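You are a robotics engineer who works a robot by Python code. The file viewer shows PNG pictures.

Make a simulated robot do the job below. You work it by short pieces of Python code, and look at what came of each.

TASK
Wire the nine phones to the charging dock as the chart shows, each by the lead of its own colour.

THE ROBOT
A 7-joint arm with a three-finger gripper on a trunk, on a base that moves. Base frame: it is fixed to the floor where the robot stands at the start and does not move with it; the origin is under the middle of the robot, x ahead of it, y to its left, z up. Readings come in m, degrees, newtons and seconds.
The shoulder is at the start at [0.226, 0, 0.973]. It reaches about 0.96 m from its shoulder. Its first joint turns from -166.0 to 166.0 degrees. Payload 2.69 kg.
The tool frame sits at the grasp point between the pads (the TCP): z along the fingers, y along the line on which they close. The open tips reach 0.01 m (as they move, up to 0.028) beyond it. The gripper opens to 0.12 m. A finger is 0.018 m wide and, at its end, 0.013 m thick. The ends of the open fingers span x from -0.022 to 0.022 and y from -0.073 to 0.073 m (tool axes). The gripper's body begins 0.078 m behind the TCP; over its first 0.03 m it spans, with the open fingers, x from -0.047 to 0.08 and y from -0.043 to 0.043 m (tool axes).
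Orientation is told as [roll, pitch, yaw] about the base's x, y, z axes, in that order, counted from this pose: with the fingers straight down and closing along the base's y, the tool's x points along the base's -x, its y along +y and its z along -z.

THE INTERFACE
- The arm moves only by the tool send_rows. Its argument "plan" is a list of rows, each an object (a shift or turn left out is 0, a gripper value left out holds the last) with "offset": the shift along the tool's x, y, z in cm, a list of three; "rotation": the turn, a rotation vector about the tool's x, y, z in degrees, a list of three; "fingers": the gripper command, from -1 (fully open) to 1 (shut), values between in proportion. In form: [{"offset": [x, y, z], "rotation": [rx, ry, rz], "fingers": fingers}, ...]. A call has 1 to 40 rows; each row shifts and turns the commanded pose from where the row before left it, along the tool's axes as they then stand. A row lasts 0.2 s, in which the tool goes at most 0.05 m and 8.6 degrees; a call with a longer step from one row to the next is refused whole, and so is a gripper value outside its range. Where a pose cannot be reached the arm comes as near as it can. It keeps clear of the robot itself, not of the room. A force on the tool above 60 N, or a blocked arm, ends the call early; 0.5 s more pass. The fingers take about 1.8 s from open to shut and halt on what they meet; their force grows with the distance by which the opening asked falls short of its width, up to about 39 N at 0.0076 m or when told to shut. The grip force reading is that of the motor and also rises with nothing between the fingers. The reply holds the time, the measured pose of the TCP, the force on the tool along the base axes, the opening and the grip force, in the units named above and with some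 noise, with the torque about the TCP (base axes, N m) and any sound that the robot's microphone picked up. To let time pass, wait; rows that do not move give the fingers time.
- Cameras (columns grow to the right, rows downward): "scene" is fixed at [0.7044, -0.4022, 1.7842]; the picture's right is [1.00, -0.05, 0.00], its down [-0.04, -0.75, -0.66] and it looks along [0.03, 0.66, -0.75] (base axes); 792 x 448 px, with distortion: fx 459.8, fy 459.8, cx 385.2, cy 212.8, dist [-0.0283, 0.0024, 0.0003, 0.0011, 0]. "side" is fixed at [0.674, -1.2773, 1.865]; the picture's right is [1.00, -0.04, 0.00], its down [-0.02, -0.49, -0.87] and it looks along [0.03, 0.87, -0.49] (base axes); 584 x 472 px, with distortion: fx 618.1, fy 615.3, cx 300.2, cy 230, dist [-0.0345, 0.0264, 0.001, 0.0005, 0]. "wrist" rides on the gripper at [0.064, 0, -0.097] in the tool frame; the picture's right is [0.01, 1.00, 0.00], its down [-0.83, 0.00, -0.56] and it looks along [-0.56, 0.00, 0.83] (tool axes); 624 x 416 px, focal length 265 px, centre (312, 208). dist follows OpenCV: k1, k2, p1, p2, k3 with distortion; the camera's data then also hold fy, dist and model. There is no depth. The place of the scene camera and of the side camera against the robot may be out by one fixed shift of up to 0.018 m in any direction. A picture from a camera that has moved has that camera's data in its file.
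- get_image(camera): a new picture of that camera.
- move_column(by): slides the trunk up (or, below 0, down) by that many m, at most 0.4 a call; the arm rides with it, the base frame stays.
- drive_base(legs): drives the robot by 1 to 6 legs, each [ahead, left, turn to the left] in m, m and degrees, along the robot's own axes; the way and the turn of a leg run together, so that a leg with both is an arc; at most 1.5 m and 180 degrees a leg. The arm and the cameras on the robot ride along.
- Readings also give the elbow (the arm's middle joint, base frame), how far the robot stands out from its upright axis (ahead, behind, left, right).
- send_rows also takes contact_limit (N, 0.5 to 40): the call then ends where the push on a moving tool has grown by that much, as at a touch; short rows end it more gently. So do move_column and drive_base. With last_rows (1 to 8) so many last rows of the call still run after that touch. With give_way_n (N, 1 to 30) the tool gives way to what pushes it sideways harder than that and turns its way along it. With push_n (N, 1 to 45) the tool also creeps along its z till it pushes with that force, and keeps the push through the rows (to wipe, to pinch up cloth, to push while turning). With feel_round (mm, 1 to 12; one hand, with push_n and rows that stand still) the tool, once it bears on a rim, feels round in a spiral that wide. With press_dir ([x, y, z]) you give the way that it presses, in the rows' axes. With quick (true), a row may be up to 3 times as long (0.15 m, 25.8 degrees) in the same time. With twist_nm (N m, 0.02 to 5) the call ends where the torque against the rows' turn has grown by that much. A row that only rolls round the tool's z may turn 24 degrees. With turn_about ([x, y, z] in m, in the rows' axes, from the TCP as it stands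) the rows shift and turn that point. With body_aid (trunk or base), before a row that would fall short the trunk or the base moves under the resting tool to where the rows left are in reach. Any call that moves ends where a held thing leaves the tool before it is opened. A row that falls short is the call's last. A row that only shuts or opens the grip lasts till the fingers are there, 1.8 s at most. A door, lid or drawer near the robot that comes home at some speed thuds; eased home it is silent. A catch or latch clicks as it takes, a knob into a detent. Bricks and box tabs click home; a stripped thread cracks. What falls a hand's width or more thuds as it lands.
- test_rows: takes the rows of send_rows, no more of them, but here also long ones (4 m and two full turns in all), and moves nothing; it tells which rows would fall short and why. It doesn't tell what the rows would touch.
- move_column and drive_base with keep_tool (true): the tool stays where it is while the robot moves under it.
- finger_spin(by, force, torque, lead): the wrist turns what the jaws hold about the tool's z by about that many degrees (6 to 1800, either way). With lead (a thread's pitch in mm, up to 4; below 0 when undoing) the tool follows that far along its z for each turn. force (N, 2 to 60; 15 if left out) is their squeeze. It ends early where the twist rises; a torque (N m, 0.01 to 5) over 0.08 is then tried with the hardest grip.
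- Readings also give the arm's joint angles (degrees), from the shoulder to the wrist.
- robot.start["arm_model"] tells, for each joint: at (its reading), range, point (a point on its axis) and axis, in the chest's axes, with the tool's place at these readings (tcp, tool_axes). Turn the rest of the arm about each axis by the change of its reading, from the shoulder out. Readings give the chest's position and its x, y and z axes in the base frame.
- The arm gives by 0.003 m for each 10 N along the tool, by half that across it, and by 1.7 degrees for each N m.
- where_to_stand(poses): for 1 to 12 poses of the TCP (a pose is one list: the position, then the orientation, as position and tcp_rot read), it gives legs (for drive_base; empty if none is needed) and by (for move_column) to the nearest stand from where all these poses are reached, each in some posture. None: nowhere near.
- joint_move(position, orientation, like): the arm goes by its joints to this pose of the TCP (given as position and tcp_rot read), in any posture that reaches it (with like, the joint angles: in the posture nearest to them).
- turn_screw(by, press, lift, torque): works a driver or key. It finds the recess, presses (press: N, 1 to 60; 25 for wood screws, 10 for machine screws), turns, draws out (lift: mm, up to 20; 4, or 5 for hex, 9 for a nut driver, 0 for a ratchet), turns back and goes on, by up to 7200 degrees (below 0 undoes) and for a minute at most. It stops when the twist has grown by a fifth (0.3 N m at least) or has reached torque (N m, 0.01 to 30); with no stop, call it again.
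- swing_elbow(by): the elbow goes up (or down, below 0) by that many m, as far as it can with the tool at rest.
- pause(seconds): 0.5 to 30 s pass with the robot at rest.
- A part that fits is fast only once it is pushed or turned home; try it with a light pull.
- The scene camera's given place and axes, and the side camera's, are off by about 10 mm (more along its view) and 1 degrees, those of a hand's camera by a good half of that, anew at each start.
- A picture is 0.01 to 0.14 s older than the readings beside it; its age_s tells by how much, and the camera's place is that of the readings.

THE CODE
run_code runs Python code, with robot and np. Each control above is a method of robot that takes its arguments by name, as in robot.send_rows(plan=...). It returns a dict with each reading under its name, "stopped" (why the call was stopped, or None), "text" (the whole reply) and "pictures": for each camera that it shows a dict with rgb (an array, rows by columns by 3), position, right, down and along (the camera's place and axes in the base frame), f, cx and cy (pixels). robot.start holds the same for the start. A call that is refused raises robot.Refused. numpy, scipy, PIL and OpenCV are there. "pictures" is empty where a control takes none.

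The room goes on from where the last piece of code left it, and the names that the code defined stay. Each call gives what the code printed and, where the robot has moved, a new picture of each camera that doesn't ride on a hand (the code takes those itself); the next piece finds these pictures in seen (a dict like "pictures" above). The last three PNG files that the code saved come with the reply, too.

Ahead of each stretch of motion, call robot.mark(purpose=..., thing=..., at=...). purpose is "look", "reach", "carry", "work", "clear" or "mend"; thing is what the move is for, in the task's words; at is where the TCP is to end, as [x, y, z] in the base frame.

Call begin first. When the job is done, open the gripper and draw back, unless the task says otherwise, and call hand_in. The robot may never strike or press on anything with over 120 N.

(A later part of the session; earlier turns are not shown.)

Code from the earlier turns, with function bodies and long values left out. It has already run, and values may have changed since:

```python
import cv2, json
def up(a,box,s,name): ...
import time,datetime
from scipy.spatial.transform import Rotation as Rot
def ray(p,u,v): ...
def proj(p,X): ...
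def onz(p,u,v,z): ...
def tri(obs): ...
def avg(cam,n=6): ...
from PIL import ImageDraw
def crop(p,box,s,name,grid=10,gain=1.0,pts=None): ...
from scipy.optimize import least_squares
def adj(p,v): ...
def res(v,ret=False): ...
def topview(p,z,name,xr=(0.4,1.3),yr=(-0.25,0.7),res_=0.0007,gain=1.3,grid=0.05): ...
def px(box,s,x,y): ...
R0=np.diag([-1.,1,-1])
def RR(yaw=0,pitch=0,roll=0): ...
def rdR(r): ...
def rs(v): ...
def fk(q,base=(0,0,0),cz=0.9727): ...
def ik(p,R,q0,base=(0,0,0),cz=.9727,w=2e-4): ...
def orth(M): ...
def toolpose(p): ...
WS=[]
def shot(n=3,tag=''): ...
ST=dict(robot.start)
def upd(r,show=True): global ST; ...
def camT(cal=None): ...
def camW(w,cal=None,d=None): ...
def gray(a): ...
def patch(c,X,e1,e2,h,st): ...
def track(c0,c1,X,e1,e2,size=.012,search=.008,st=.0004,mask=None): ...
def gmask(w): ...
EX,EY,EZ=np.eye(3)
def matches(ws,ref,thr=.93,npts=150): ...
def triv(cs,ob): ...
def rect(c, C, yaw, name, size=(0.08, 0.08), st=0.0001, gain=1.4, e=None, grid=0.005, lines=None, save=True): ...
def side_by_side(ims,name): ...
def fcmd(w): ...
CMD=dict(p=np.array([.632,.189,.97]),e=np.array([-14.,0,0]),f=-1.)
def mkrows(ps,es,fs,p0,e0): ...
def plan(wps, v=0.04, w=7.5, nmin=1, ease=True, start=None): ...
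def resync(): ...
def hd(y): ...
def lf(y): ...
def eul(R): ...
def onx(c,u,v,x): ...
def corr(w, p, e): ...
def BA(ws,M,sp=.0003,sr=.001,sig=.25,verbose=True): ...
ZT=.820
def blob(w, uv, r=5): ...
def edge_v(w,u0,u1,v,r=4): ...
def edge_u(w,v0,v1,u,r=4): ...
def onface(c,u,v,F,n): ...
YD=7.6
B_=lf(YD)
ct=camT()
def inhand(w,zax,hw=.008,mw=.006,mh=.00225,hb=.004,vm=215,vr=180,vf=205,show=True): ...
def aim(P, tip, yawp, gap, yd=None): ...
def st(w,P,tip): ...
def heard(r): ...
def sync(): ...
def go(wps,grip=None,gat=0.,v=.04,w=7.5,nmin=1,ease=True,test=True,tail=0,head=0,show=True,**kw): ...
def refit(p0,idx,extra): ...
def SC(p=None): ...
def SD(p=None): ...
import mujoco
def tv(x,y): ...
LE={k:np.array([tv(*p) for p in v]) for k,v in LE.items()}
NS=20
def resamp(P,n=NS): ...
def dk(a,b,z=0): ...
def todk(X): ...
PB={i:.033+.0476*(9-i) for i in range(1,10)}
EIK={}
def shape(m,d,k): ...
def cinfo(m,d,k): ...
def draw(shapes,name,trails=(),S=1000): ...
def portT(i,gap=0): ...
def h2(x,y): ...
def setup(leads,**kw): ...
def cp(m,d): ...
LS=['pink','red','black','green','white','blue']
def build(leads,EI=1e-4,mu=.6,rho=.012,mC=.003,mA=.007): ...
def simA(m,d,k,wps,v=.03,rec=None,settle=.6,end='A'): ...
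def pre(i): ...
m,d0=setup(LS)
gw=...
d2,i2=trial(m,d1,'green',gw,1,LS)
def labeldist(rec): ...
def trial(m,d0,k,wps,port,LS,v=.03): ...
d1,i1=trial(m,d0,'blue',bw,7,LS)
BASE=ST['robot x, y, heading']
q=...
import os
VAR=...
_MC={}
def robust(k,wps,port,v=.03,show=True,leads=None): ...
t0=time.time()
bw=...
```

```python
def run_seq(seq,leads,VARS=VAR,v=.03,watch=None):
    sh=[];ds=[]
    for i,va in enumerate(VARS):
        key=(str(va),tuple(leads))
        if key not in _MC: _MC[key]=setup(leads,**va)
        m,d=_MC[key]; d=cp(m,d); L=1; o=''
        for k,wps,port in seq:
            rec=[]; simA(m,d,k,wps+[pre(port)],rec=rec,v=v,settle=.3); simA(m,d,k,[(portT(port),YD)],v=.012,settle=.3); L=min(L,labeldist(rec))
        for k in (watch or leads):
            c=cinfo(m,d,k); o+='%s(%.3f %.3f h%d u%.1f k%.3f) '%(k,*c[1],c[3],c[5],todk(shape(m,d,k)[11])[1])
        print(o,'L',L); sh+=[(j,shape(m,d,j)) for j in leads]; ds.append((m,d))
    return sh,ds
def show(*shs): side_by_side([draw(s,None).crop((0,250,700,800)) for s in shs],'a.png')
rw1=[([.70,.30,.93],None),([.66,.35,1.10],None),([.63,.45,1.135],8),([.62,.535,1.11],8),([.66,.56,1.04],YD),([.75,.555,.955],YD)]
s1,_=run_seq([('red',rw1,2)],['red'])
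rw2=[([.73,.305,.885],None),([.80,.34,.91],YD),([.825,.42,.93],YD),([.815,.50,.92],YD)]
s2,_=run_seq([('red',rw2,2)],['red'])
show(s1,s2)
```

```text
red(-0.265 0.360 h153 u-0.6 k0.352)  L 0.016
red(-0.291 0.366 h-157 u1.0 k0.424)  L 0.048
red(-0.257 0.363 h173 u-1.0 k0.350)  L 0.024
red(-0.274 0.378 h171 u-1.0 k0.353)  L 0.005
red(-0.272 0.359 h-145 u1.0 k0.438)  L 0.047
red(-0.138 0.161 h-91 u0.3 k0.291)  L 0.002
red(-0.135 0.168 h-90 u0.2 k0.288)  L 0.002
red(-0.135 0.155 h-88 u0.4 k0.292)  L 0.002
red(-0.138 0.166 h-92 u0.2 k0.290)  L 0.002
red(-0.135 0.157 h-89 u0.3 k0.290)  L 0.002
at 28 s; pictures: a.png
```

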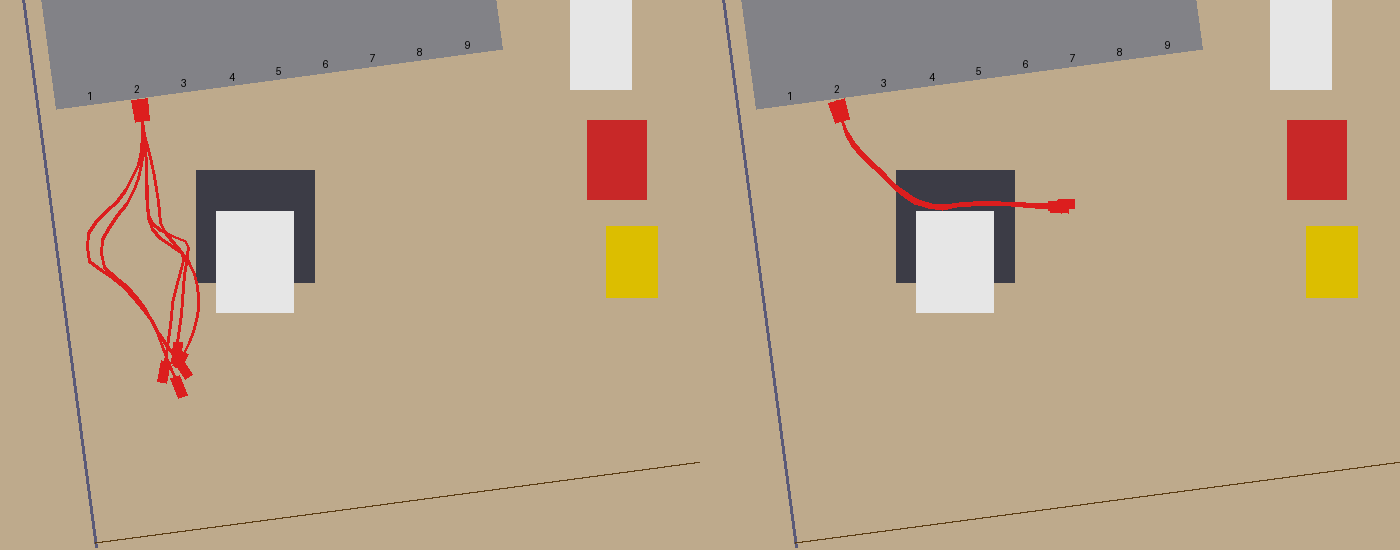

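```python
out=[]
for z,yw,ym in [(1.09,8,.575),(1.09,50,.575),(1.115,50,.575),(1.115,8,.575)]:
    rw=[([.70,.305,.93],None),([.655,.34,z-.04],8+(yw-8)*.4),([.61,.43,z],yw),([.605,.54,z],8+(yw-8)*.7),([.645,ym+.005,z-.06],8),([.75,.565,.955],YD)]
    print(z,yw); s1,_=run_seq([('red',rw,2)],['red']); out.append(s1)
side_by_side([draw(s,None).crop((0,250,400,750)) for s in out],'a.png')
```

```text
1.09 8
red(-0.281 0.349 h-149 u1.0 k0.425)  L 0.074
red(-0.280 0.311 h-142 u1.0 k0.404)  L 0.072
red(-0.268 0.396 h-155 u1.0 k0.454)  L 0.022
red(-0.275 0.340 h-144 u1.0 k0.426)  L 0.074
red(-0.286 0.352 h-151 u1.0 k0.423)  L 0.074
1.09 50
red(-0.278 0.343 h-145 u1.0 k0.425)  L 0.073
red(-0.276 0.306 h-139 u1.0 k0.403)  L 0.067
red(-0.276 0.388 h-155 u1.0 k0.447)  L 0.055
red(-0.274 0.336 h-143 u1.0 k0.425)  L 0.074
red(-0.277 0.345 h-145 u1.0 k0.427)  L 0.071
1.115 50
red(-0.281 0.378 h-154 u1.0 k0.438)  L 0.067
red(-0.285 0.358 h-152 u1.0 k0.427)  L 0.071
red(-0.248 0.374 h164 u-1.0 k0.348)  L 0.023
red(-0.274 0.373 h173 u-1.0 k0.352)  L 0.011
red(-0.281 0.377 h-154 u1.0 k0.438)  L 0.061
1.115 8
red(-0.274 0.399 h-161 u1.0 k0.450)  L 0.002
red(-0.290 0.362 h-156 u1.0 k0.423)  L 0.074
red(-0.250 0.380 h164 u-1.0 k0.349)  L 0.015
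red(-0.274 0.389 h168 u-1.0 k0.356)  L 0.018
red(-0.283 0.386 h-157 u1.0 k0.440)  L 0.074
at 28 s; pictures: a.png
```

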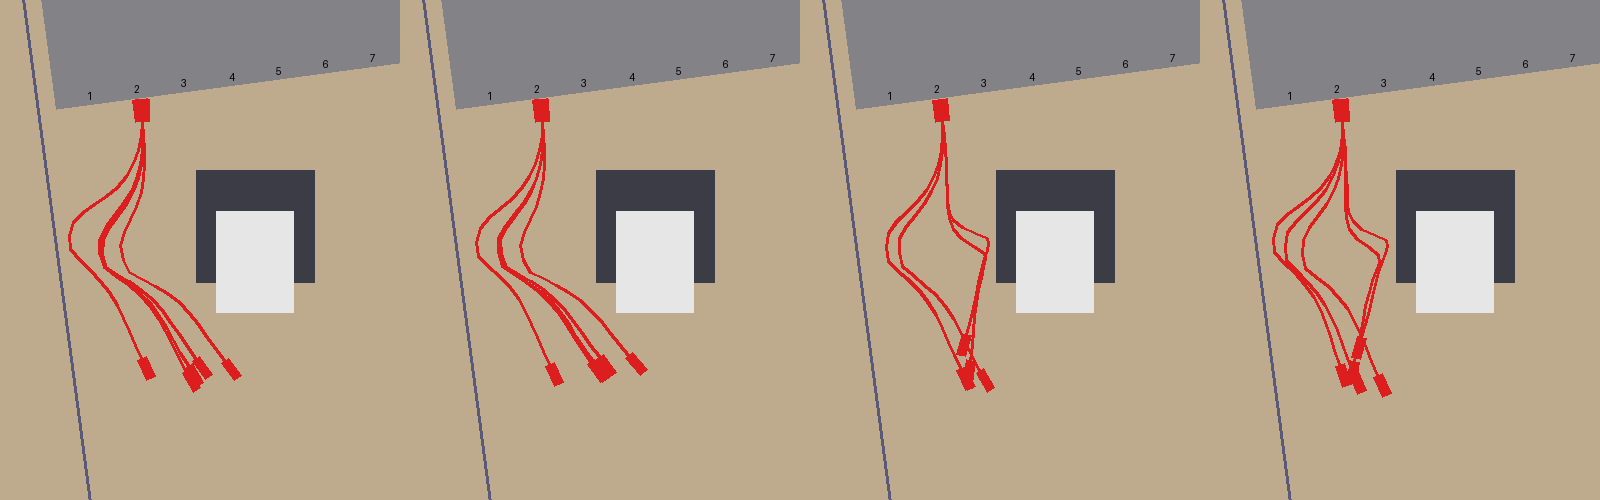

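```python
robot.mark(purpose='reach',thing='red lead, dock plug',at=[0.711,0.30,0.85])
r=upd(robot.drive_base(legs=[[0.08,0.145,0]],keep_tool=True)); print(r['robot x, y, heading'],r['stands out'])
r=upd(robot.move_column(by=0.05,keep_tool=True)); print(r['chest position'],r['trunk travel left (down, up)'])
sync(); print(CMD)
```

```text
t 31.9 p [0.7712, 0.2733, 0.9957] rot [0.3, -0.7, 9.6] F [-0.3, -0.1, 0.1] grip 0.0272 0.1 q [45.5, 108.4, -61.7, 109.6, 117.7, -107.8, 63.7] el [0.6452, -0.0431, 1.1011]  
[0.1585, 0.1742, 0.3] [0.66, 0.306, 0.306, 0.306]
t 33.3 p [0.7712, 0.2736, 0.9952] rot [0.3, -0.7, 9.6] F [-0.1, -0.4, 0.2] grip 0.0272 0.1 q [46.6, 104.7, -65.9, 114.8, 113.6, -104.0, 64.8] el [0.6472, -0.0537, 1.1253]  
[0.2855, 0.1757, 1.0212] [-0.598, 0.015]
{'p': array([0.7719, 0.2732, 0.995 ]), 'e': array([ 9.6587, -0.6914,  0.3665]), 'f': 0.8166666666666667}
at 33 s; pictures: scene, side
```

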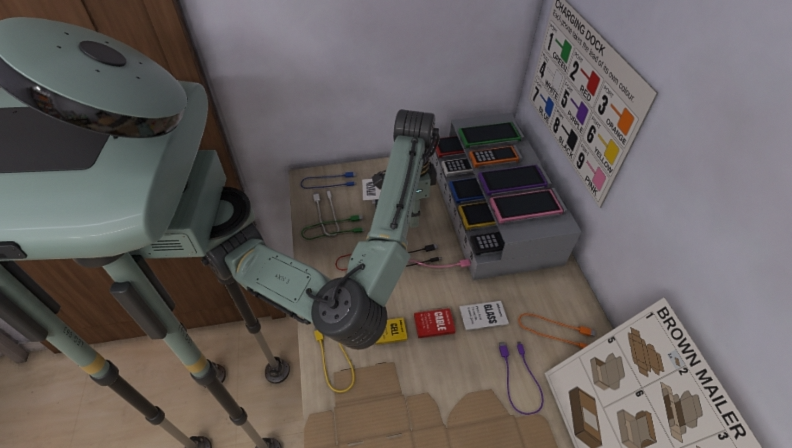

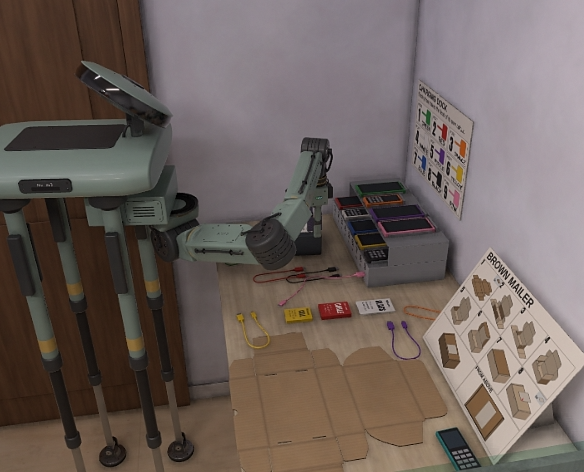

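```python
from scipy.ndimage import gaussian_filter1d, map_coordinates
def rpatch(c,C,yaw,ar,br,st=.0001):
    a=np.arange(ar[0],ar[1],st); b=np.arange(br[0],br[1],st); Aa,Bb=np.meshgrid(a,b,indexing='ij')
    uv=proj(c,np.array(C)+Aa.reshape(-1,1)*hd(yaw)+Bb.reshape(-1,1)*lf(yaw)).reshape(*Aa.shape,2).astype(np.float32)
    return cv2.remap(c['rgb'].astype(np.float32),uv[...,0],uv[...,1],cv2.INTER_CUBIC),a,b
def feat(I,ref,k):
    I=np.clip(I,1,None)
    if k in('white','black'):
        g=I.mean(-1); return g/ref.mean() if k=='white' else -np.log(g+12)
    ch=I/I.sum(-1,keepdims=True); r=ref/ref.sum(); t=np.array([.39,.335,.275]); d=r-t
    return np.clip((ch-t)@d/(d@d),-.2,.85)
def pk(d,x,lo,hi):
    m=(x>lo)&(x<hi); dd=np.where(m,d,-9); i=dd.argmax(); j0=i;j1=i
    while j0>0 and d[j0-1]>.5*d[i]: j0-=1
    while j1<len(d)-1 and d[j1+1]>.5*d[i]: j1+=1
    ww=d[j0:j1+1]-.5*d[i]; return (ww*x[j0:j1+1]).sum()/ww.sum()
def fitplug(c,Fp,yaw,k,L=.0225,W=.0155,tol=.004,name='b.png',it=4):
    # Fp: guess of the middle of the top front edge
    Fp=np.array(Fp,float)
    for n in range(it):
        t=tol if n<2 else .002
        I,a,b=rpatch(c,Fp,yaw,(-L-.008,.008),(-W/2-.007,W/2+.007))
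        ref=np.median(I[(a>-L*.7)&(a<-L*.3)][:,np.abs(b)<W*.2].reshape(-1,3),0); G=feat(I,ref,k)
        rows=np.linspace(-L*.85,-L*.15,8); cen=[];wd=[]
        for r_ in rows:
            g=gaussian_filter1d(G[np.abs(a-r_)<.001].mean(0),2,order=1); l=pk(-g,b,W/2-t,W/2+t); rr=pk(g,b,-W/2-t,-W/2+t); cen.append((l+rr)/2); wd.append(l-rr)
        s,o=np.polyfit(rows,cen,1)
        g=gaussian_filter1d(G[:,np.abs(b-o)<W*.3].mean(1),2,order=1); fr=pk(-g,a,-t*1.3,t*1.3)
        g=gaussian_filter1d(G[:,(np.abs(b-o+s*L)>W*.3)&(np.abs(b-o+s*L)<W*.45)].mean(1),2,order=1); re=pk(g,a,-L-.006,-L+.004)
        Fp=Fp+hd(yaw)*fr+lf(yaw)*o; yaw+=np.degrees(s)
    print('front',Fp,'yaw %.1f'%yaw,'W %.4f L %.4f'%(np.median(wd),fr-re),'scatter %.5f'%np.std(np.array(cen)-np.polyval([s,o],rows)))
    if name:
        im=rect(c,Fp-hd(yaw)*.01,yaw,'',size=(.056,.07),st=.000125,gain=1.5,save=False); d=ImageDraw.Draw(im); f=lambda a,b:((.035-b)/.000125,(.028-.01-a)/.000125)
        w_=np.median(wd)/2; d.line([f(0,w_),f(0,-w_),f(-L,-w_),f(-L,w_),f(0,w_)],fill=(0,255,255)); im.save(name)
    return Fp,yaw
w=shot(4,'h'); c=camW(w)
Fp,yw=fitplug(c,onz(c,*h2(697,136),ZT+.008),8,'red')
g=Fp-hd(yw)*.0235; g[2]=.868
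r=go([(g+[.004,0,.05],yw),(g,yw)],grip=fcmd(.026))
w=shot(4,'pre'); c=camW(w); print(w['tp'],eul(w['tR'])); Fp,yw=fitplug(c,Fp,yw,'red')
```

```text
front [0.7347 0.3031 0.828 ] yaw 9.7 W 0.0161 L 0.0234 scatter 0.00006
t 34.9 p [0.7108, 0.3004, 0.8687] rot [0.0, -0.3, 9.6] F [0.4, 0.1, -0.3] grip 0.0261 0.1 q [47.0, 101.0, -80.3, 132.1, 104.4, -89.5, 76.5] el [0.652, -0.0574, 1.0953]  
[0.7118 0.2993 0.8677] [ 9.6079 -0.2958  0.0624]
front [0.7321 0.303  0.828 ] yaw 10.0 W 0.0152 L 0.0252 scatter 0.00007
at 35 s; pictures: scene, side, b.png
```

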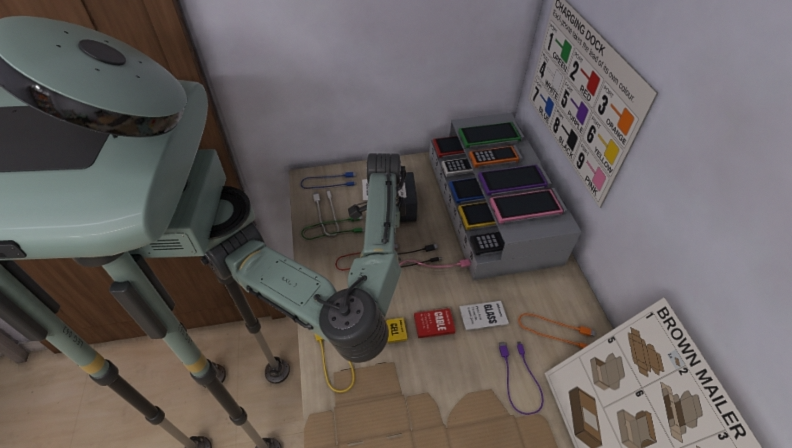

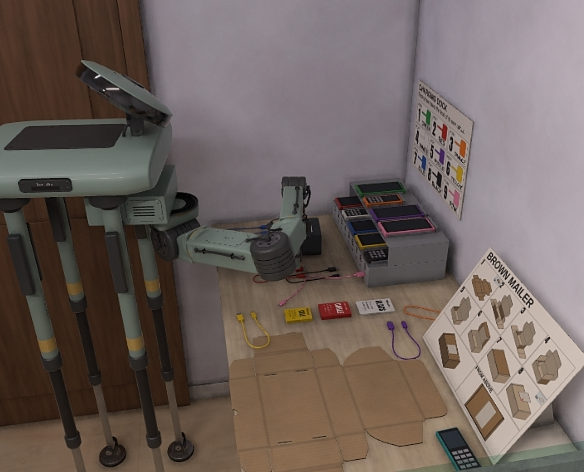

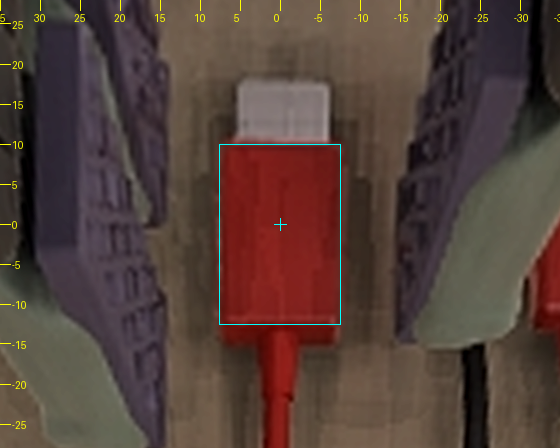

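```python
def pick(Fp,yw,width,back=.0232,sq=.005,zt=None,lim=4.5):
    w=WS[-1]; yw+=360*round((CMD['e'][0]-yw)/360)
    g=Fp-hd(yw)*back; g[2]=(zt or ZT)+.0281+.006
    p,e=corr(w,g,yw)
    ps,es=plan([(p,e)],v=.005,w=4,ease=False,nmin=2); ps=list(ps);es=list(es)
    for k in range(1,8): ps.append(p-[0,0,.0015*k]); es.append(e)
    rows=mkrows(ps,es,[None]*len(ps),CMD['p'],CMD['e'])+[{'fingers':fcmd(width-sq)},{}]
    r=upd(robot.send_rows(plan=rows,contact_limit=lim,last_rows=2)); sync()
    w=shot(4,'grip'); print(w['tp'],eul(w['tR']),'goal',g); return w
w=pick(Fp+hd(yw)*.0004,yw,.016); crop(w,(260,135,360,245),6,'b.png',10,1.8)
o=inhand(w,.0241); print(onz(ct,308,edge_v(w,302,314,211),.0201),onz(ct,308,edge_v(w,302,314,221,3),.0223))
```

```text
t 38.3 p [0.7088, 0.2992, 0.8492] rot [0.2, 0.1, 10.0] F [0.8, 0.4, -0.2] grip 0.016 18.8 q [47.0, 100.2, -83.0, 132.8, 102.3, -88.0, 76.3] el [0.6556, -0.0581, 1.0875]  
[0.7098 0.2986 0.8496] [10.0836  0.0153  0.1347] goal [0.7096 0.299  0.8541]
metal 297.4 318.2 [-0.0272 -0.0003  0.0218] w 0.0122
rear 293.7 326.1 [-0.0034  0.0006  0.0206] w 0.0172
front 294.8 322.5 [-0.0194  0.0001  0.0206] w 0.0156
[-0.0223 -0.0003  0.0201] [-0.0316 -0.0002  0.0223]
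at 38 s; pictures: scene, side, b.png
```

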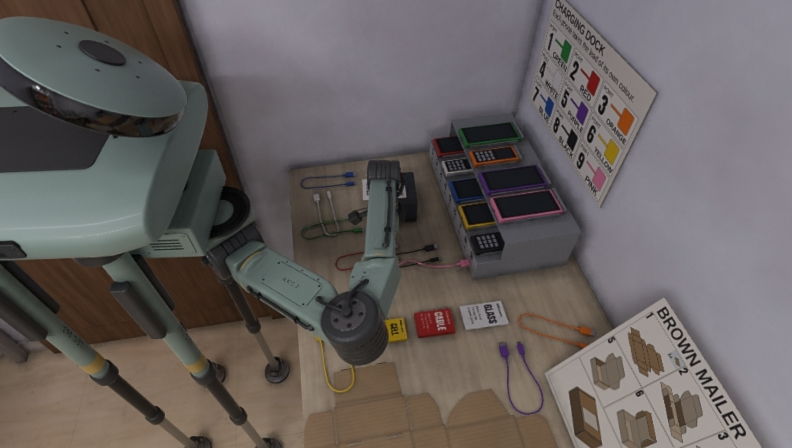

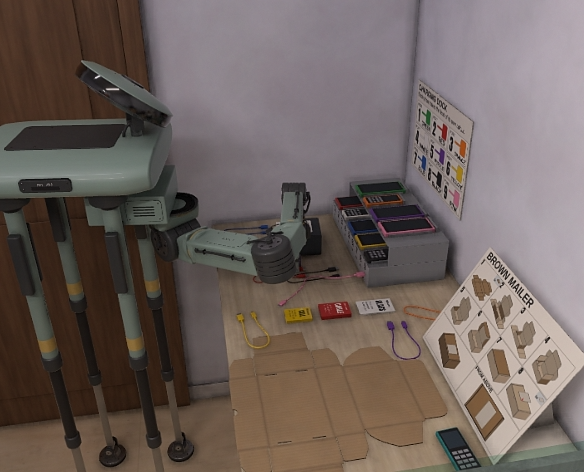

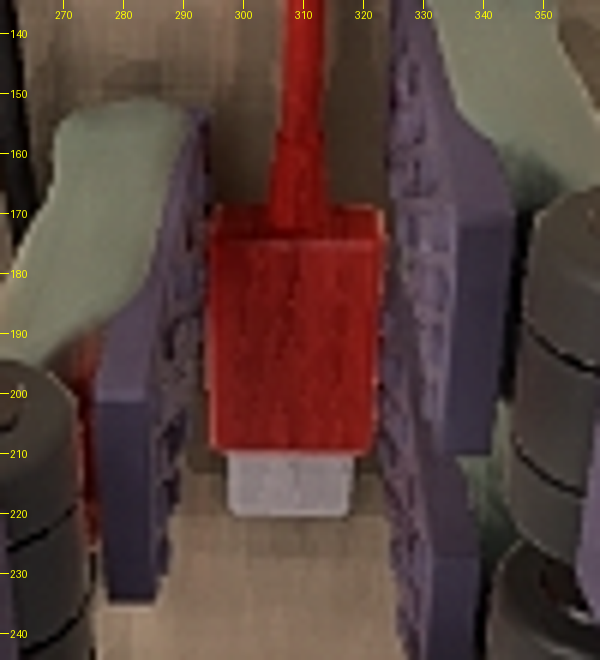

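```python
print(ST['text'][-330:])
robot.mark(purpose='carry',thing='red lead to port 2',at=[float(x) for x in portT(2)])
r=go([([.70,.305,.93],None),([.655,.34,1.05],8),([.61,.43,1.09],8),([.605,.54,1.09],8)],v=.03)
print(r['stands out'])
w=shot(3,'apex'); crop(w,(0,0,624,416),2,'a.png',0,1.2); crop(avg('scene',3),(270,140,450,300),5,'b.png',20,1.3)
```

```text
ow a turn about the tool's z of: [100.0, -250.0]
a touch in row 9; it went on from row 11
trunk travel left (down, up): [-0.599, 0.014]
robot x, y, heading: [0.1586, 0.1743, 0.3]
stands out: [0.599, 0.306, 0.306, 0.306]
chest position: [0.2852, 0.176, 1.0209]
chest axes: [[1.0, 0.0021, 0.0], [-0.0021, 1.0, 0.0], [0.0, 0.0, 1.0]]
t 42.2 p [0.6043, 0.5444, 1.0893] rot [-0.2, 0.3, 8.1] F [0.5, 0.5, -1.1] grip 0.016 18.5 q [-0.6, 119.5, -67.3, 98.0, 124.0, -105.6, 101.4] el [0.6948, 0.2129, 1.2078]  
[0.606, 0.306, 0.415, 0.306]
at 43 s; pictures: scene, side, a.png, b.png
```

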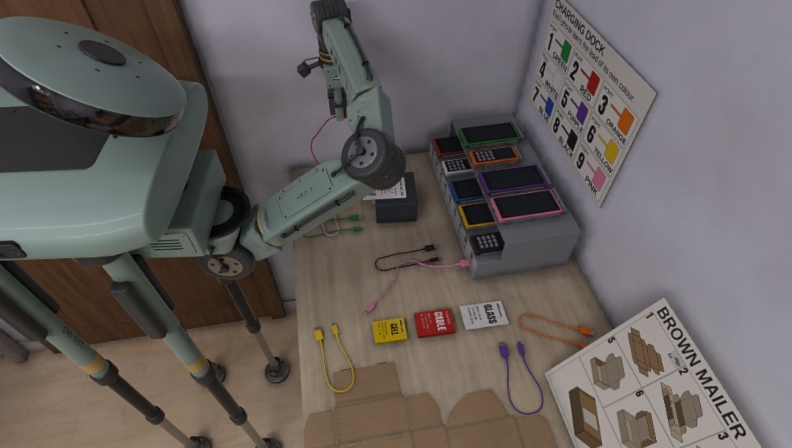

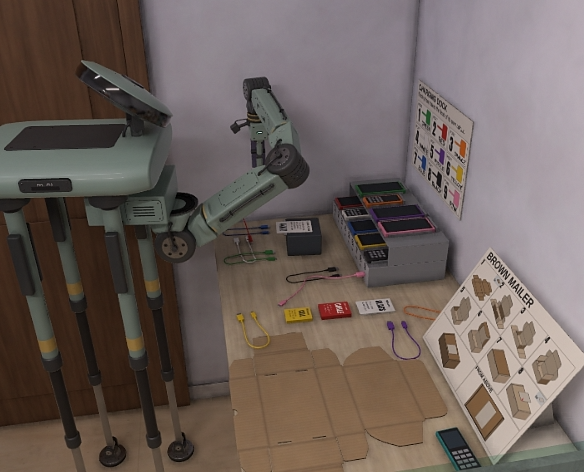

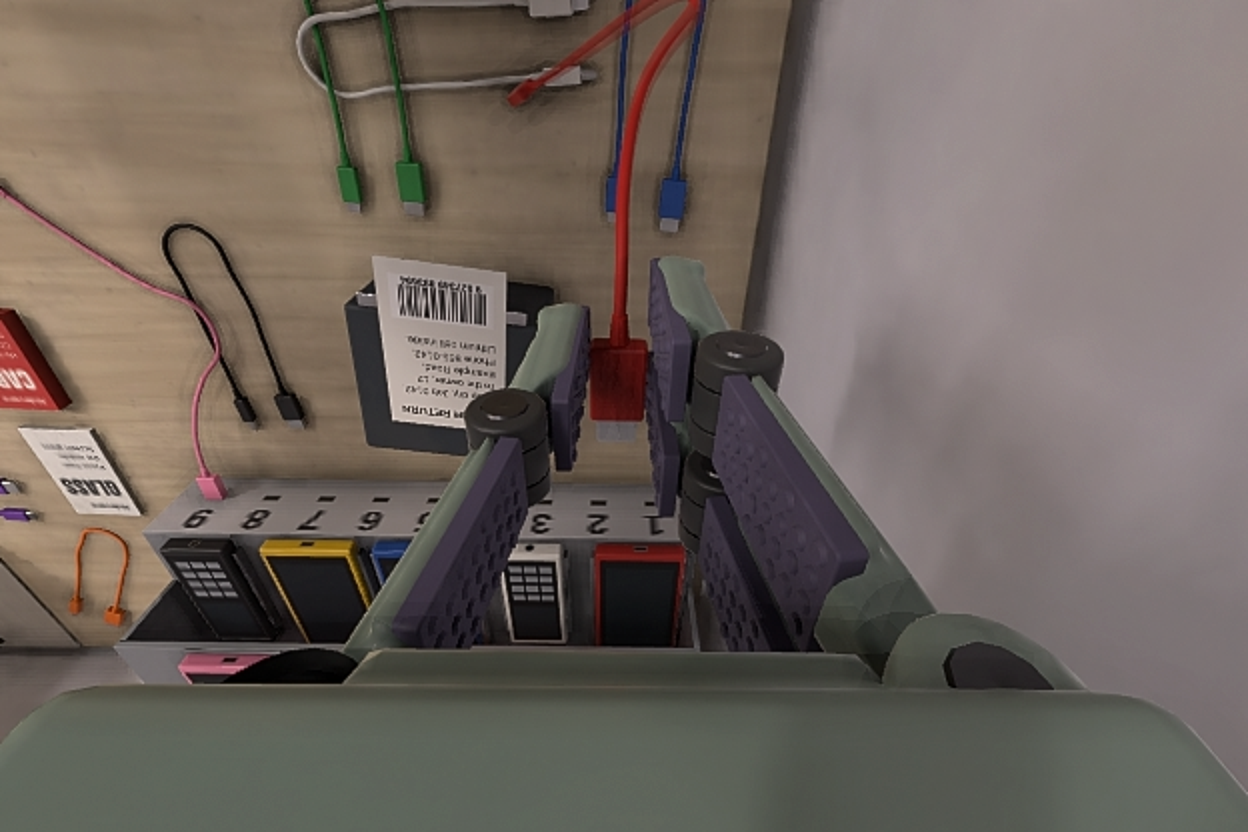

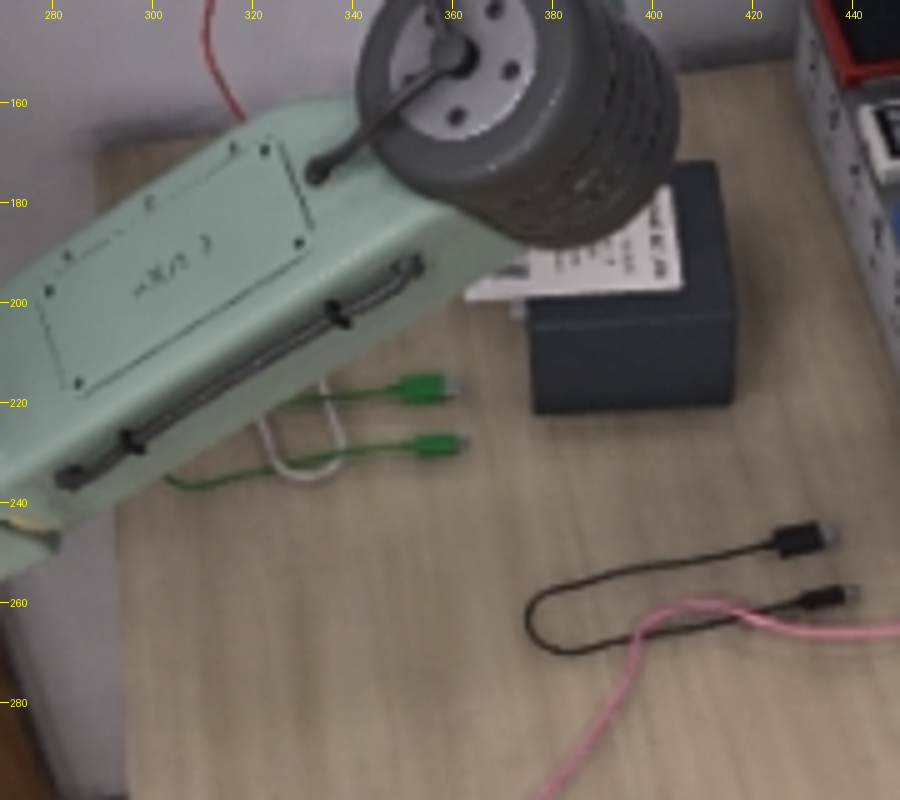

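```python
WS.pop(); w=shot(3,'apex'); c=camW(w); D2=SD(); S2=SC()
crop(w,(130,0,400,130),5,'b.png',10,1.3); crop(D2,(210,140,300,280),8,'c.png',10,1.3)
print(onz(c,257,50,ZT+.005))
first=[([.70,.305,.93],None),([.655,.34,1.05],8),([.61,.43,1.09],8),([.605,.544,1.09],8)]
mids=[]
for va in VAR:
    m,d=_MC[(str(va),('red',))]; d=cp(m,d); simA(m,d,'red',first); s=shape(m,d,'red'); print(va,'tip',s[-1],'kink',s[11], proj(D2,s[11]),proj(D2,s[-1])); mids.append((m,d))
```

```text
[0.5741 0.4732 0.825 ]
{'EI': 0.00012, 'mu': 0.7} tip [0.5709 0.4941 0.8217] kink [0.5114 0.5531 0.9625] [231.5    194.1335] [251.1388 239.4073]
{'EI': 7e-05, 'mu': 0.5} tip [0.5631 0.4497 0.823 ] kink [0.5318 0.5502 0.95  ] [237.8664 197.7413] [248.3438 245.9796]
{'EI': 0.0002, 'mu': 1.0} tip [0.5773 0.5026 0.8488] kink [0.492  0.5399 0.9821] [224.9099 190.6786] [252.7341 231.0388]
{'EI': 0.00015, 'mu': 0.5, 'mC': 0.005} tip [0.5693 0.4888 0.8217] kink [0.511  0.55   0.9621] [231.3268 194.6699] [250.6138 240.2186]
{'EI': 0.0001, 'mu': 0.9, 'mC': 0.002} tip [0.5729 0.4956 0.8217] kink [0.5126 0.555  0.9621] [231.8941 193.9784] [251.7315 239.1563]
at 43 s; pictures: b.png, c.png
```

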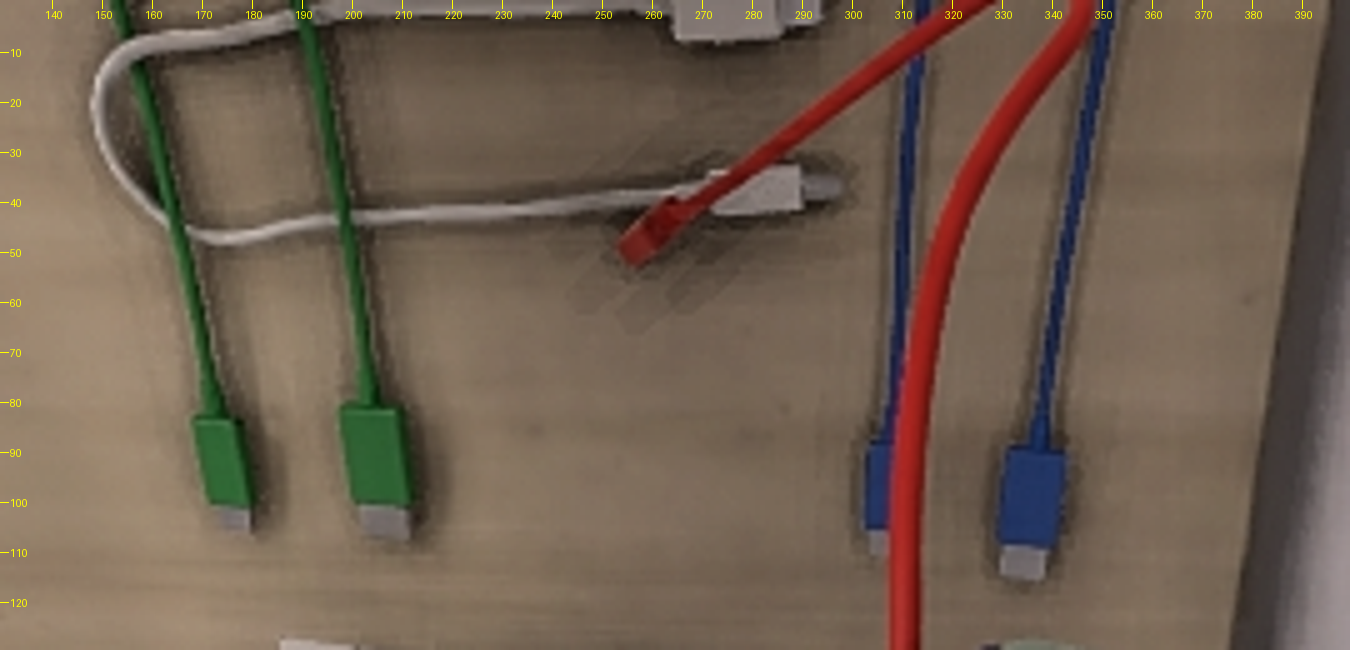

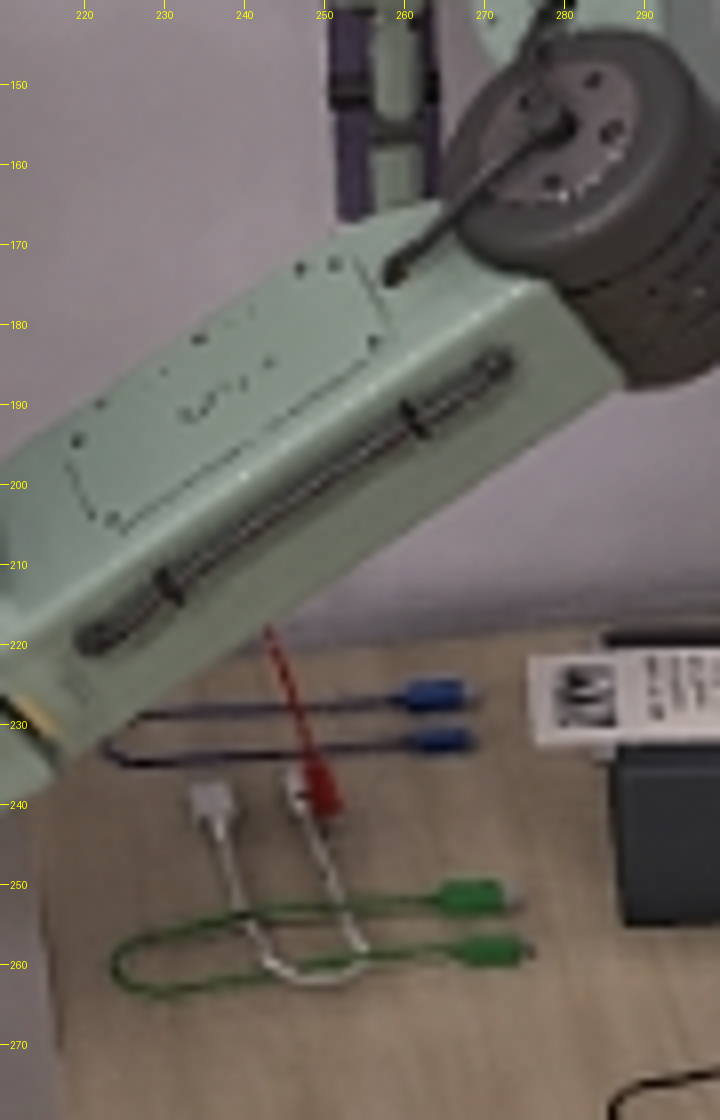

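```python
V2=[dict(EI=1.0e-4,mu=.6),dict(EI=.9e-4,mu=.7),dict(EI=1.1e-4,mu=.5,mC=.004)]
for va in V2:
    m,d=setup(['red'],**va); simA(m,d,'red',first); print(va,shape(m,d,'red')[-1])
    for rest in [[([.645,.578,1.03],8),([.75,.565,.955],YD)],[([.625,.572,1.08],8),([.675,.582,1.025],8),([.76,.57,.955],YD)]]:
        e=cp(m,d); rec=[]; simA(m,e,'red',rest+[pre(2)],rec=rec); simA(m,e,'red',[(portT(2),YD)],v=.012); print('   ',cinfo(m,e,'red'),labeldist(rec))
```

```text
{'EI': 0.0001, 'mu': 0.6} [0.5706 0.4763 0.8221]
    (array([0.6  , 0.488, 0.823]), array([-0.28,  0.33]), 'hd', -145, 'up', np.float64(1.0)) 0.073
    (array([0.6  , 0.487, 0.823]), array([-0.279,  0.329]), 'hd', -144, 'up', np.float64(1.0)) 0.075
{'EI': 9e-05, 'mu': 0.7} [0.5695 0.4621 0.8225]
    (array([0.596, 0.477, 0.823]), array([-0.285,  0.32 ]), 'hd', -146, 'up', np.float64(1.0)) 0.073
    (array([0.596, 0.476, 0.823]), array([-0.284,  0.319]), 'hd', -145, 'up', np.float64(1.0)) 0.075
{'EI': 0.00011, 'mu': 0.5, 'mC': 0.004} [0.5697 0.4724 0.8222]
    (array([0.603, 0.485, 0.823]), array([-0.277,  0.326]), 'hd', -143, 'up', np.float64(1.0)) 0.073
    (array([0.603, 0.483, 0.823]), array([-0.277,  0.325]), 'hd', -143, 'up', np.float64(1.0)) 0.075
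at 43 s; pictures: none, as the robot has not moved
```

```python
for va in V2:
    m,d=setup(['red'],**va); simA(m,d,'red',first)
    for rest in [[([.61,.573,1.09],8),([.66,.58,1.04],8),([.755,.568,.955],YD)],[([.612,.575,1.10],8),([.66,.58,1.045],8),([.755,.568,.955],YD)]]:
        e=cp(m,d); rec=[]; simA(m,e,'red',rest+[pre(2)],rec=rec); simA(m,e,'red',[(portT(2),YD)],v=.012); print('   ',cinfo(m,e,'red'),labeldist(rec))
```

```text
(array([0.596, 0.498, 0.823]), array([-0.282,  0.341]), 'hd', -148, 'up', np.float64(1.0)) 0.075
    (array([0.59 , 0.534, 0.823]), array([-0.283,  0.377]), 'hd', -156, 'up', np.float64(1.0)) 0.076
    (array([0.591, 0.492, 0.823]), array([-0.288,  0.335]), 'hd', -149, 'up', np.float64(1.0)) 0.075
    (array([0.586, 0.524, 0.823]), array([-0.288,  0.368]), 'hd', -156, 'up', np.float64(1.0)) 0.075
    (array([0.599, 0.493, 0.823]), array([-0.279,  0.336]), 'hd', -146, 'up', np.float64(1.0)) 0.075
    (array([0.591, 0.524, 0.823]), array([-0.283,  0.367]), 'hd', -154, 'up', np.float64(1.0)) 0.076
at 43 s; pictures: none, as the robot has not moved
```

```python
def pre(i): return (portT(i,.009+.022)+[0,0,.014],YD)
CMD['p']=CMD['p']+0; p,e=corr(WS[-1],[0,0,0],8); OFF=p.copy(); print(OFF,e)
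wps=[(np.array(q)+OFF,y) for q,y in [([.61,.573,1.093],8),([.66,.58,1.04],8),([.755,.57,.955],YD),(pre(2)[0]+B_*.002,YD)]]
r=go(wps,v=.03); print(r['stands out'])
w=shot(4,'pre2'); print(w['tp'],eul(w['tR'])); crop(w,(0,0,624,416),2,'a.png',0,1.2); crop(avg('side',3),(210,170,380,280),7,'b.png',20,1.3)
```

```text
[ 0.     -0.0027  0.0013] [ 7.8177 -0.2369  0.1643]
t 45.5 p [0.8184, 0.5541, 0.8852] rot [-0.2, 0.5, 7.6] F [-0.7, 0.8, -0.9] grip 0.016 19.1 q [1.5, 99.3, -86.0, 83.7, 99.2, -95.2, 75.5] el [0.7438, 0.2045, 1.0834]  
[0.708, 0.306, 0.422, 0.306]
[0.8178 0.5523 0.8849] [ 7.6819  0.388  -0.0985]
at 46 s; pictures: scene, side, a.png, b.png
```

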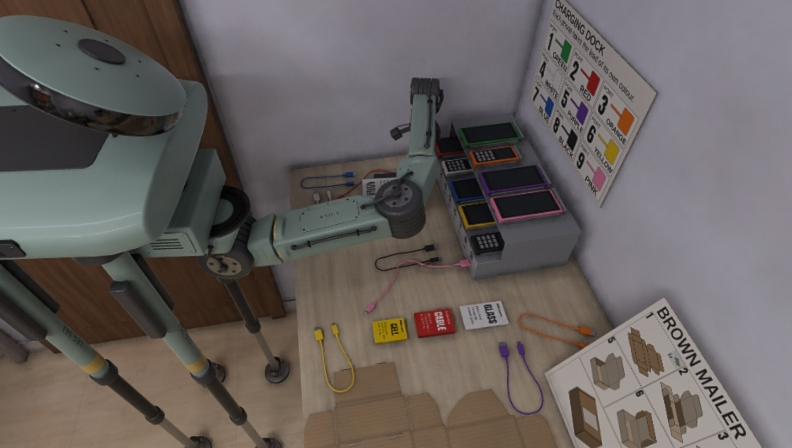

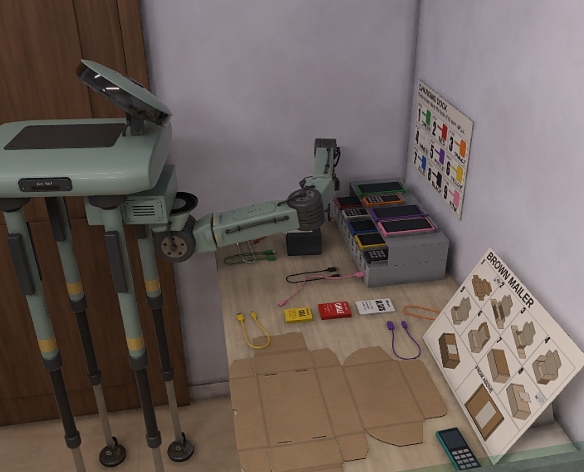

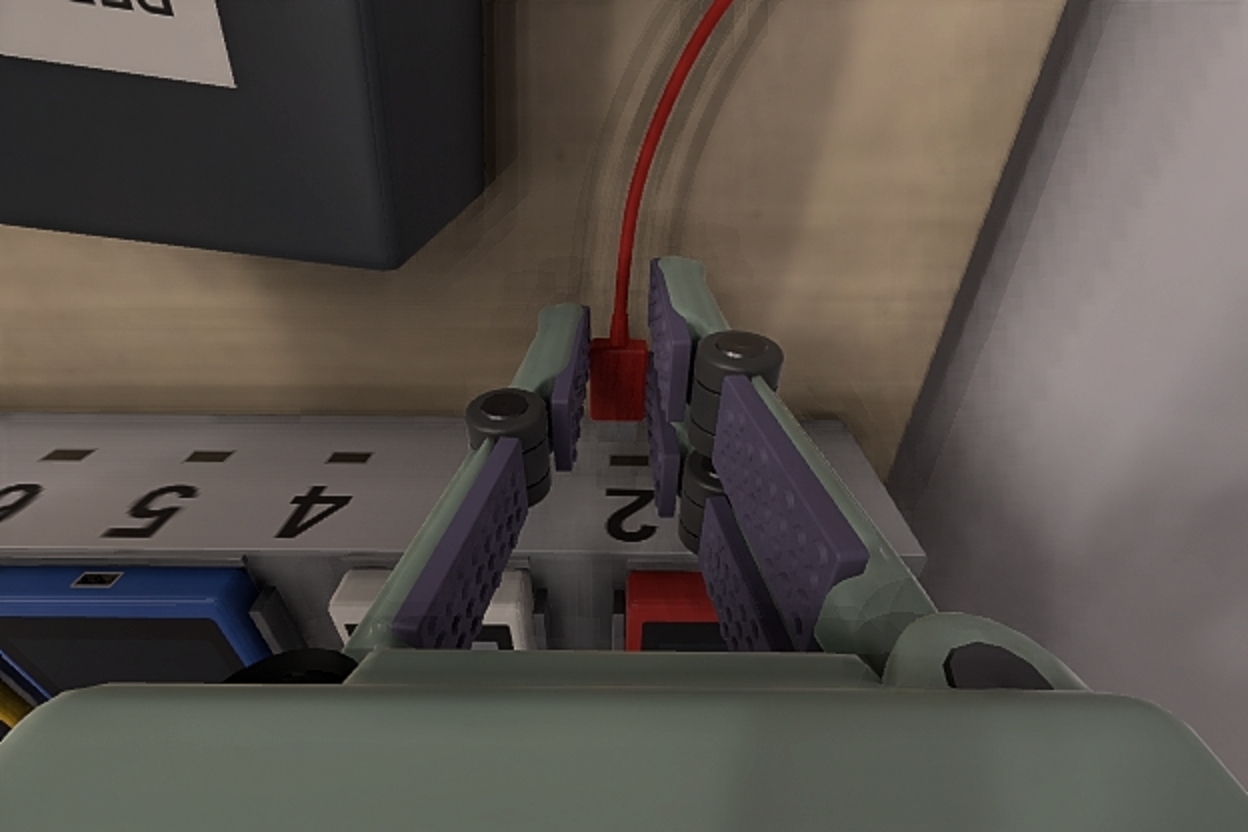

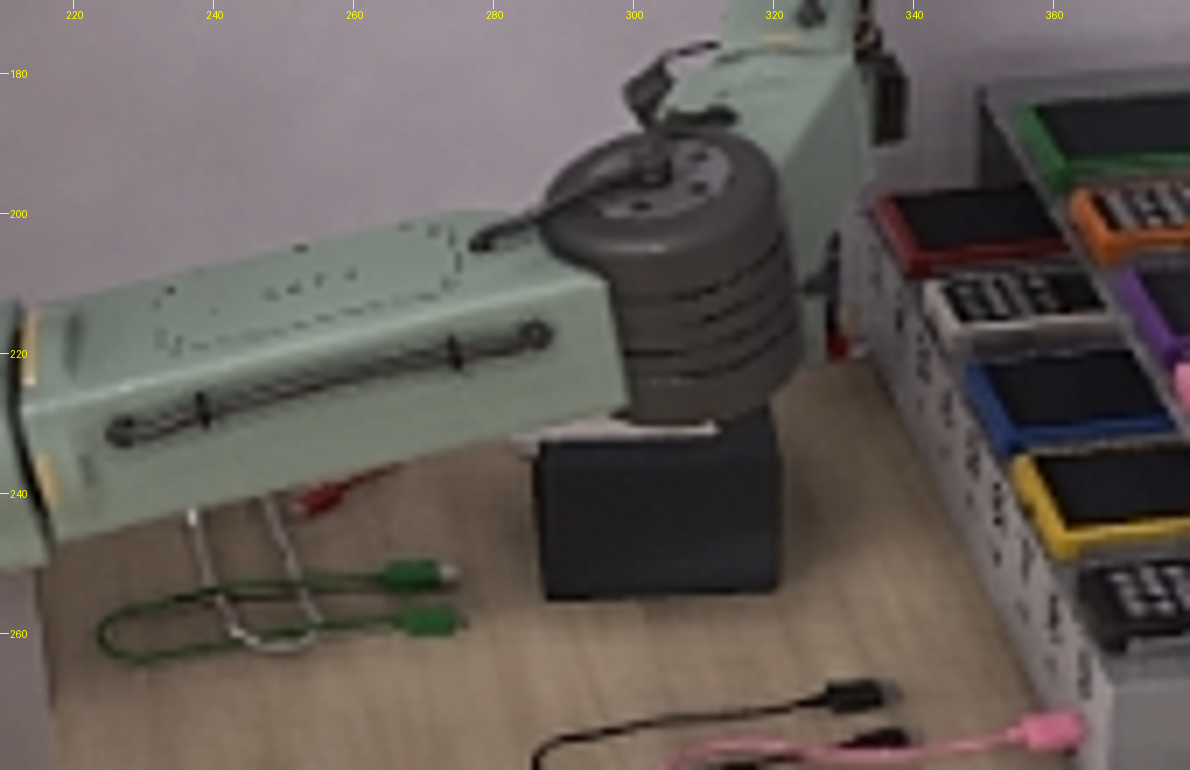

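```python
def fpatch(c,P,hb=.011,hz=.008,st=.0001):
    z=np.arange(-hz,hz,st); b=np.arange(-hb,hb,st); Z,Bb=np.meshgrid(z,b,indexing='ij')
    uv=proj(c,P+Z.reshape(-1,1)*EZ+Bb.reshape(-1,1)*B_).reshape(*Z.shape,2).astype(np.float32)
    return cv2.remap(c['rgb'].astype(np.float32),uv[...,0],uv[...,1],cv2.INTER_CUBIC).mean(-1),z,b
def portmeas(c,P,hw=.0066,hh=.0028,side=None,tol=.004):
    P=np.array(P,float)
    for it in range(3):
        t=tol if it==0 else .002
        G,z,b=fpatch(c,P,hw+.007,hh+.006)
        g=gaussian_filter1d(G[:,np.abs(b-(0 if side is None else side*hw*.3))<hw*.5].mean(1),2,order=1); z0=pk(-g,z,-hh-t,-hh+t); z1=pk(g,z,hh-t,hh+t); zc=(z0+z1)/2
        g=gaussian_filter1d(G[np.abs(z-zc)<hh*.5].mean(0),2,order=1); b0=pk(-g,b,-hw-t,-hw+t); b1=pk(g,b,hw-t,hw+t)
        bc=(b0+b1)/2 if side is None else (b0+hw if side<0 else b1-hw)
        P=P+EZ*zc+B_*bc
    return P,b1-b0,z1-z0
w9=[x for x in WS if x['tag']=='front9'][0]; c=camW(w9)
for i in (9,6,5):
    P,wd,ht=portmeas(c,dk(0,PB[i],.0267)); print(i,todk(P),P[2],wd,ht)
c=camW(WS[-1])
for i,s in ((2,-1),(4,None),(5,None),(6,None)):
    P,wd,ht=portmeas(c,dk(0,PB[i],.0267),side=s); print(i,todk(P),P[2],wd,ht)
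for u in (20,100,200,290): print(todk(onz(c,u+4.5,edge_v(WS[-1],u,u+10,208),ZT)))
```

```text
9 [-0.     0.033] 0.8467587028172215 0.01311781177786243 0.0057229770843115185
6 [-0.      0.1779] 0.8454902928200884 0.013644069445208218 0.005755940857216963
5 [-0.      0.2265] 0.8455375348296573 0.013947714794175742 0.0059500325232296645
2 [0.     0.3685] 0.845454837767324 0.014400724551618324 0.00593262032281445
4 [-0.     0.271] 0.842226178013182 0.013372720941309736 0.005732560783015263
5 [-0.      0.2224] 0.842855273091566 0.01328996240800066 0.005791045122651117
6 [0.     0.1741] 0.843000806179296 0.013762918684610359 0.00594287086752599
[-0.0012  0.1483]
[-0.0017  0.2089]
[-0.0027  0.2852]
[-0.0024  0.3542]
at 46 s; pictures: none, as the robot has not moved
```

```python
PITCH=.0484; PB={i:.033+PITCH*(9-i) for i in range(1,10)}
def facefit(w,ports,extra=(),rot=True,show=True):
    # returns camera with corrected pose, in the dock's frame
    c=camW(w); ob=[]
    for i in ports:
        s=None
        if isinstance(i,tuple): i,s=i
        P,wd,ht=portmeas(c,dk(0,PB[i],.0267)+w.get('g',0),side=s,tol=.005); ob.append((dk(0,PB[i],.0267),proj(c,P),.15 if s is None else .3))
    ob+=list(extra)
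    def f(v):
        q=camW(w,d=v); return np.concatenate([(proj(q,X_)-uv)/s for X_,uv,s in ob]+[v[:3]/.005,v[3:]/.003])
    o=least_squares(f,np.zeros(6),x_scale=.001)
    if show: print(w['tag'],'d',o.x,'res',np.round(o.fun[:-6],1))
    w['d']=o.x; return o.x
def tpose(w): d=w.get('d',np.zeros(6)); return w['tp']+d[:3],Rot.from_rotvec(d[3:]).as_matrix()@w['tR']
byt={x['tag']:x for x in WS}
facefit(byt['front9'],[9,6,5]); facefit(byt['mouth9'],[6,5,7]);
crop(byt['pull9'],(200,150,624,330),3,'a.png',20,1.6)
for t in('in9','pull9'):
    byt[t]['g']=np.array([-.002,.001,0]); facefit(byt[t],[7,6,5]); p,R=tpose(byt[t]); print(R.T@(dk(0,PB[9],.0267)-p),eul(R))
crop(WS[-1],(280,200,340,250),14,'b.png',10,2)
```

```text
front9 d [-0.0011  0.0002  0.0012  0.0005  0.0001 -0.0053] res [-0.3 -0.6  1.2  1.4 -0.9 -0.7]
mouth9 d [ 0.      0.0002  0.0009  0.0047  0.0006 -0.0017] res [-2.   0.2  1.   0.3  1.  -0.5]
code41:17: RuntimeWarning: invalid value encountered in scalar divide
  ww=d[j0:j1+1]-.5*d[i]; return (ww*x[j0:j1+1]).sum()/ww.sum()
code48:12: RuntimeWarning: Mean of empty slice.
  g=gaussian_filter1d(G[np.abs(z-zc)<hh*.5].mean(0),2,order=1); b0=pk(-g,b,-hw-t,-hw+t); b1=pk(g,b,hw-t,hw+t)
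numpy/_core/_methods.py:136: RuntimeWarning: invalid value encountered in divide
  ret = um.true_divide(
Traceback (most recent call last):
  File "code49", line 21, in <module>
    byt[t]['g']=np.array([-.002,.001,0]); facefit(byt[t],[7,6,5]); p,R=tpose(byt[t]); print(R.T@(dk(0,PB[9],.0267)-p),eul(R))
                                          ~~~~~~~^^^^^^^^^^^^^^^^
  File "code49", line 13, in facefit
    o=least_squares(f,np.zeros(6),x_scale=.001)
ValueError: Residuals are not finite in the initial point.
at 46 s; pictures: a.png
```

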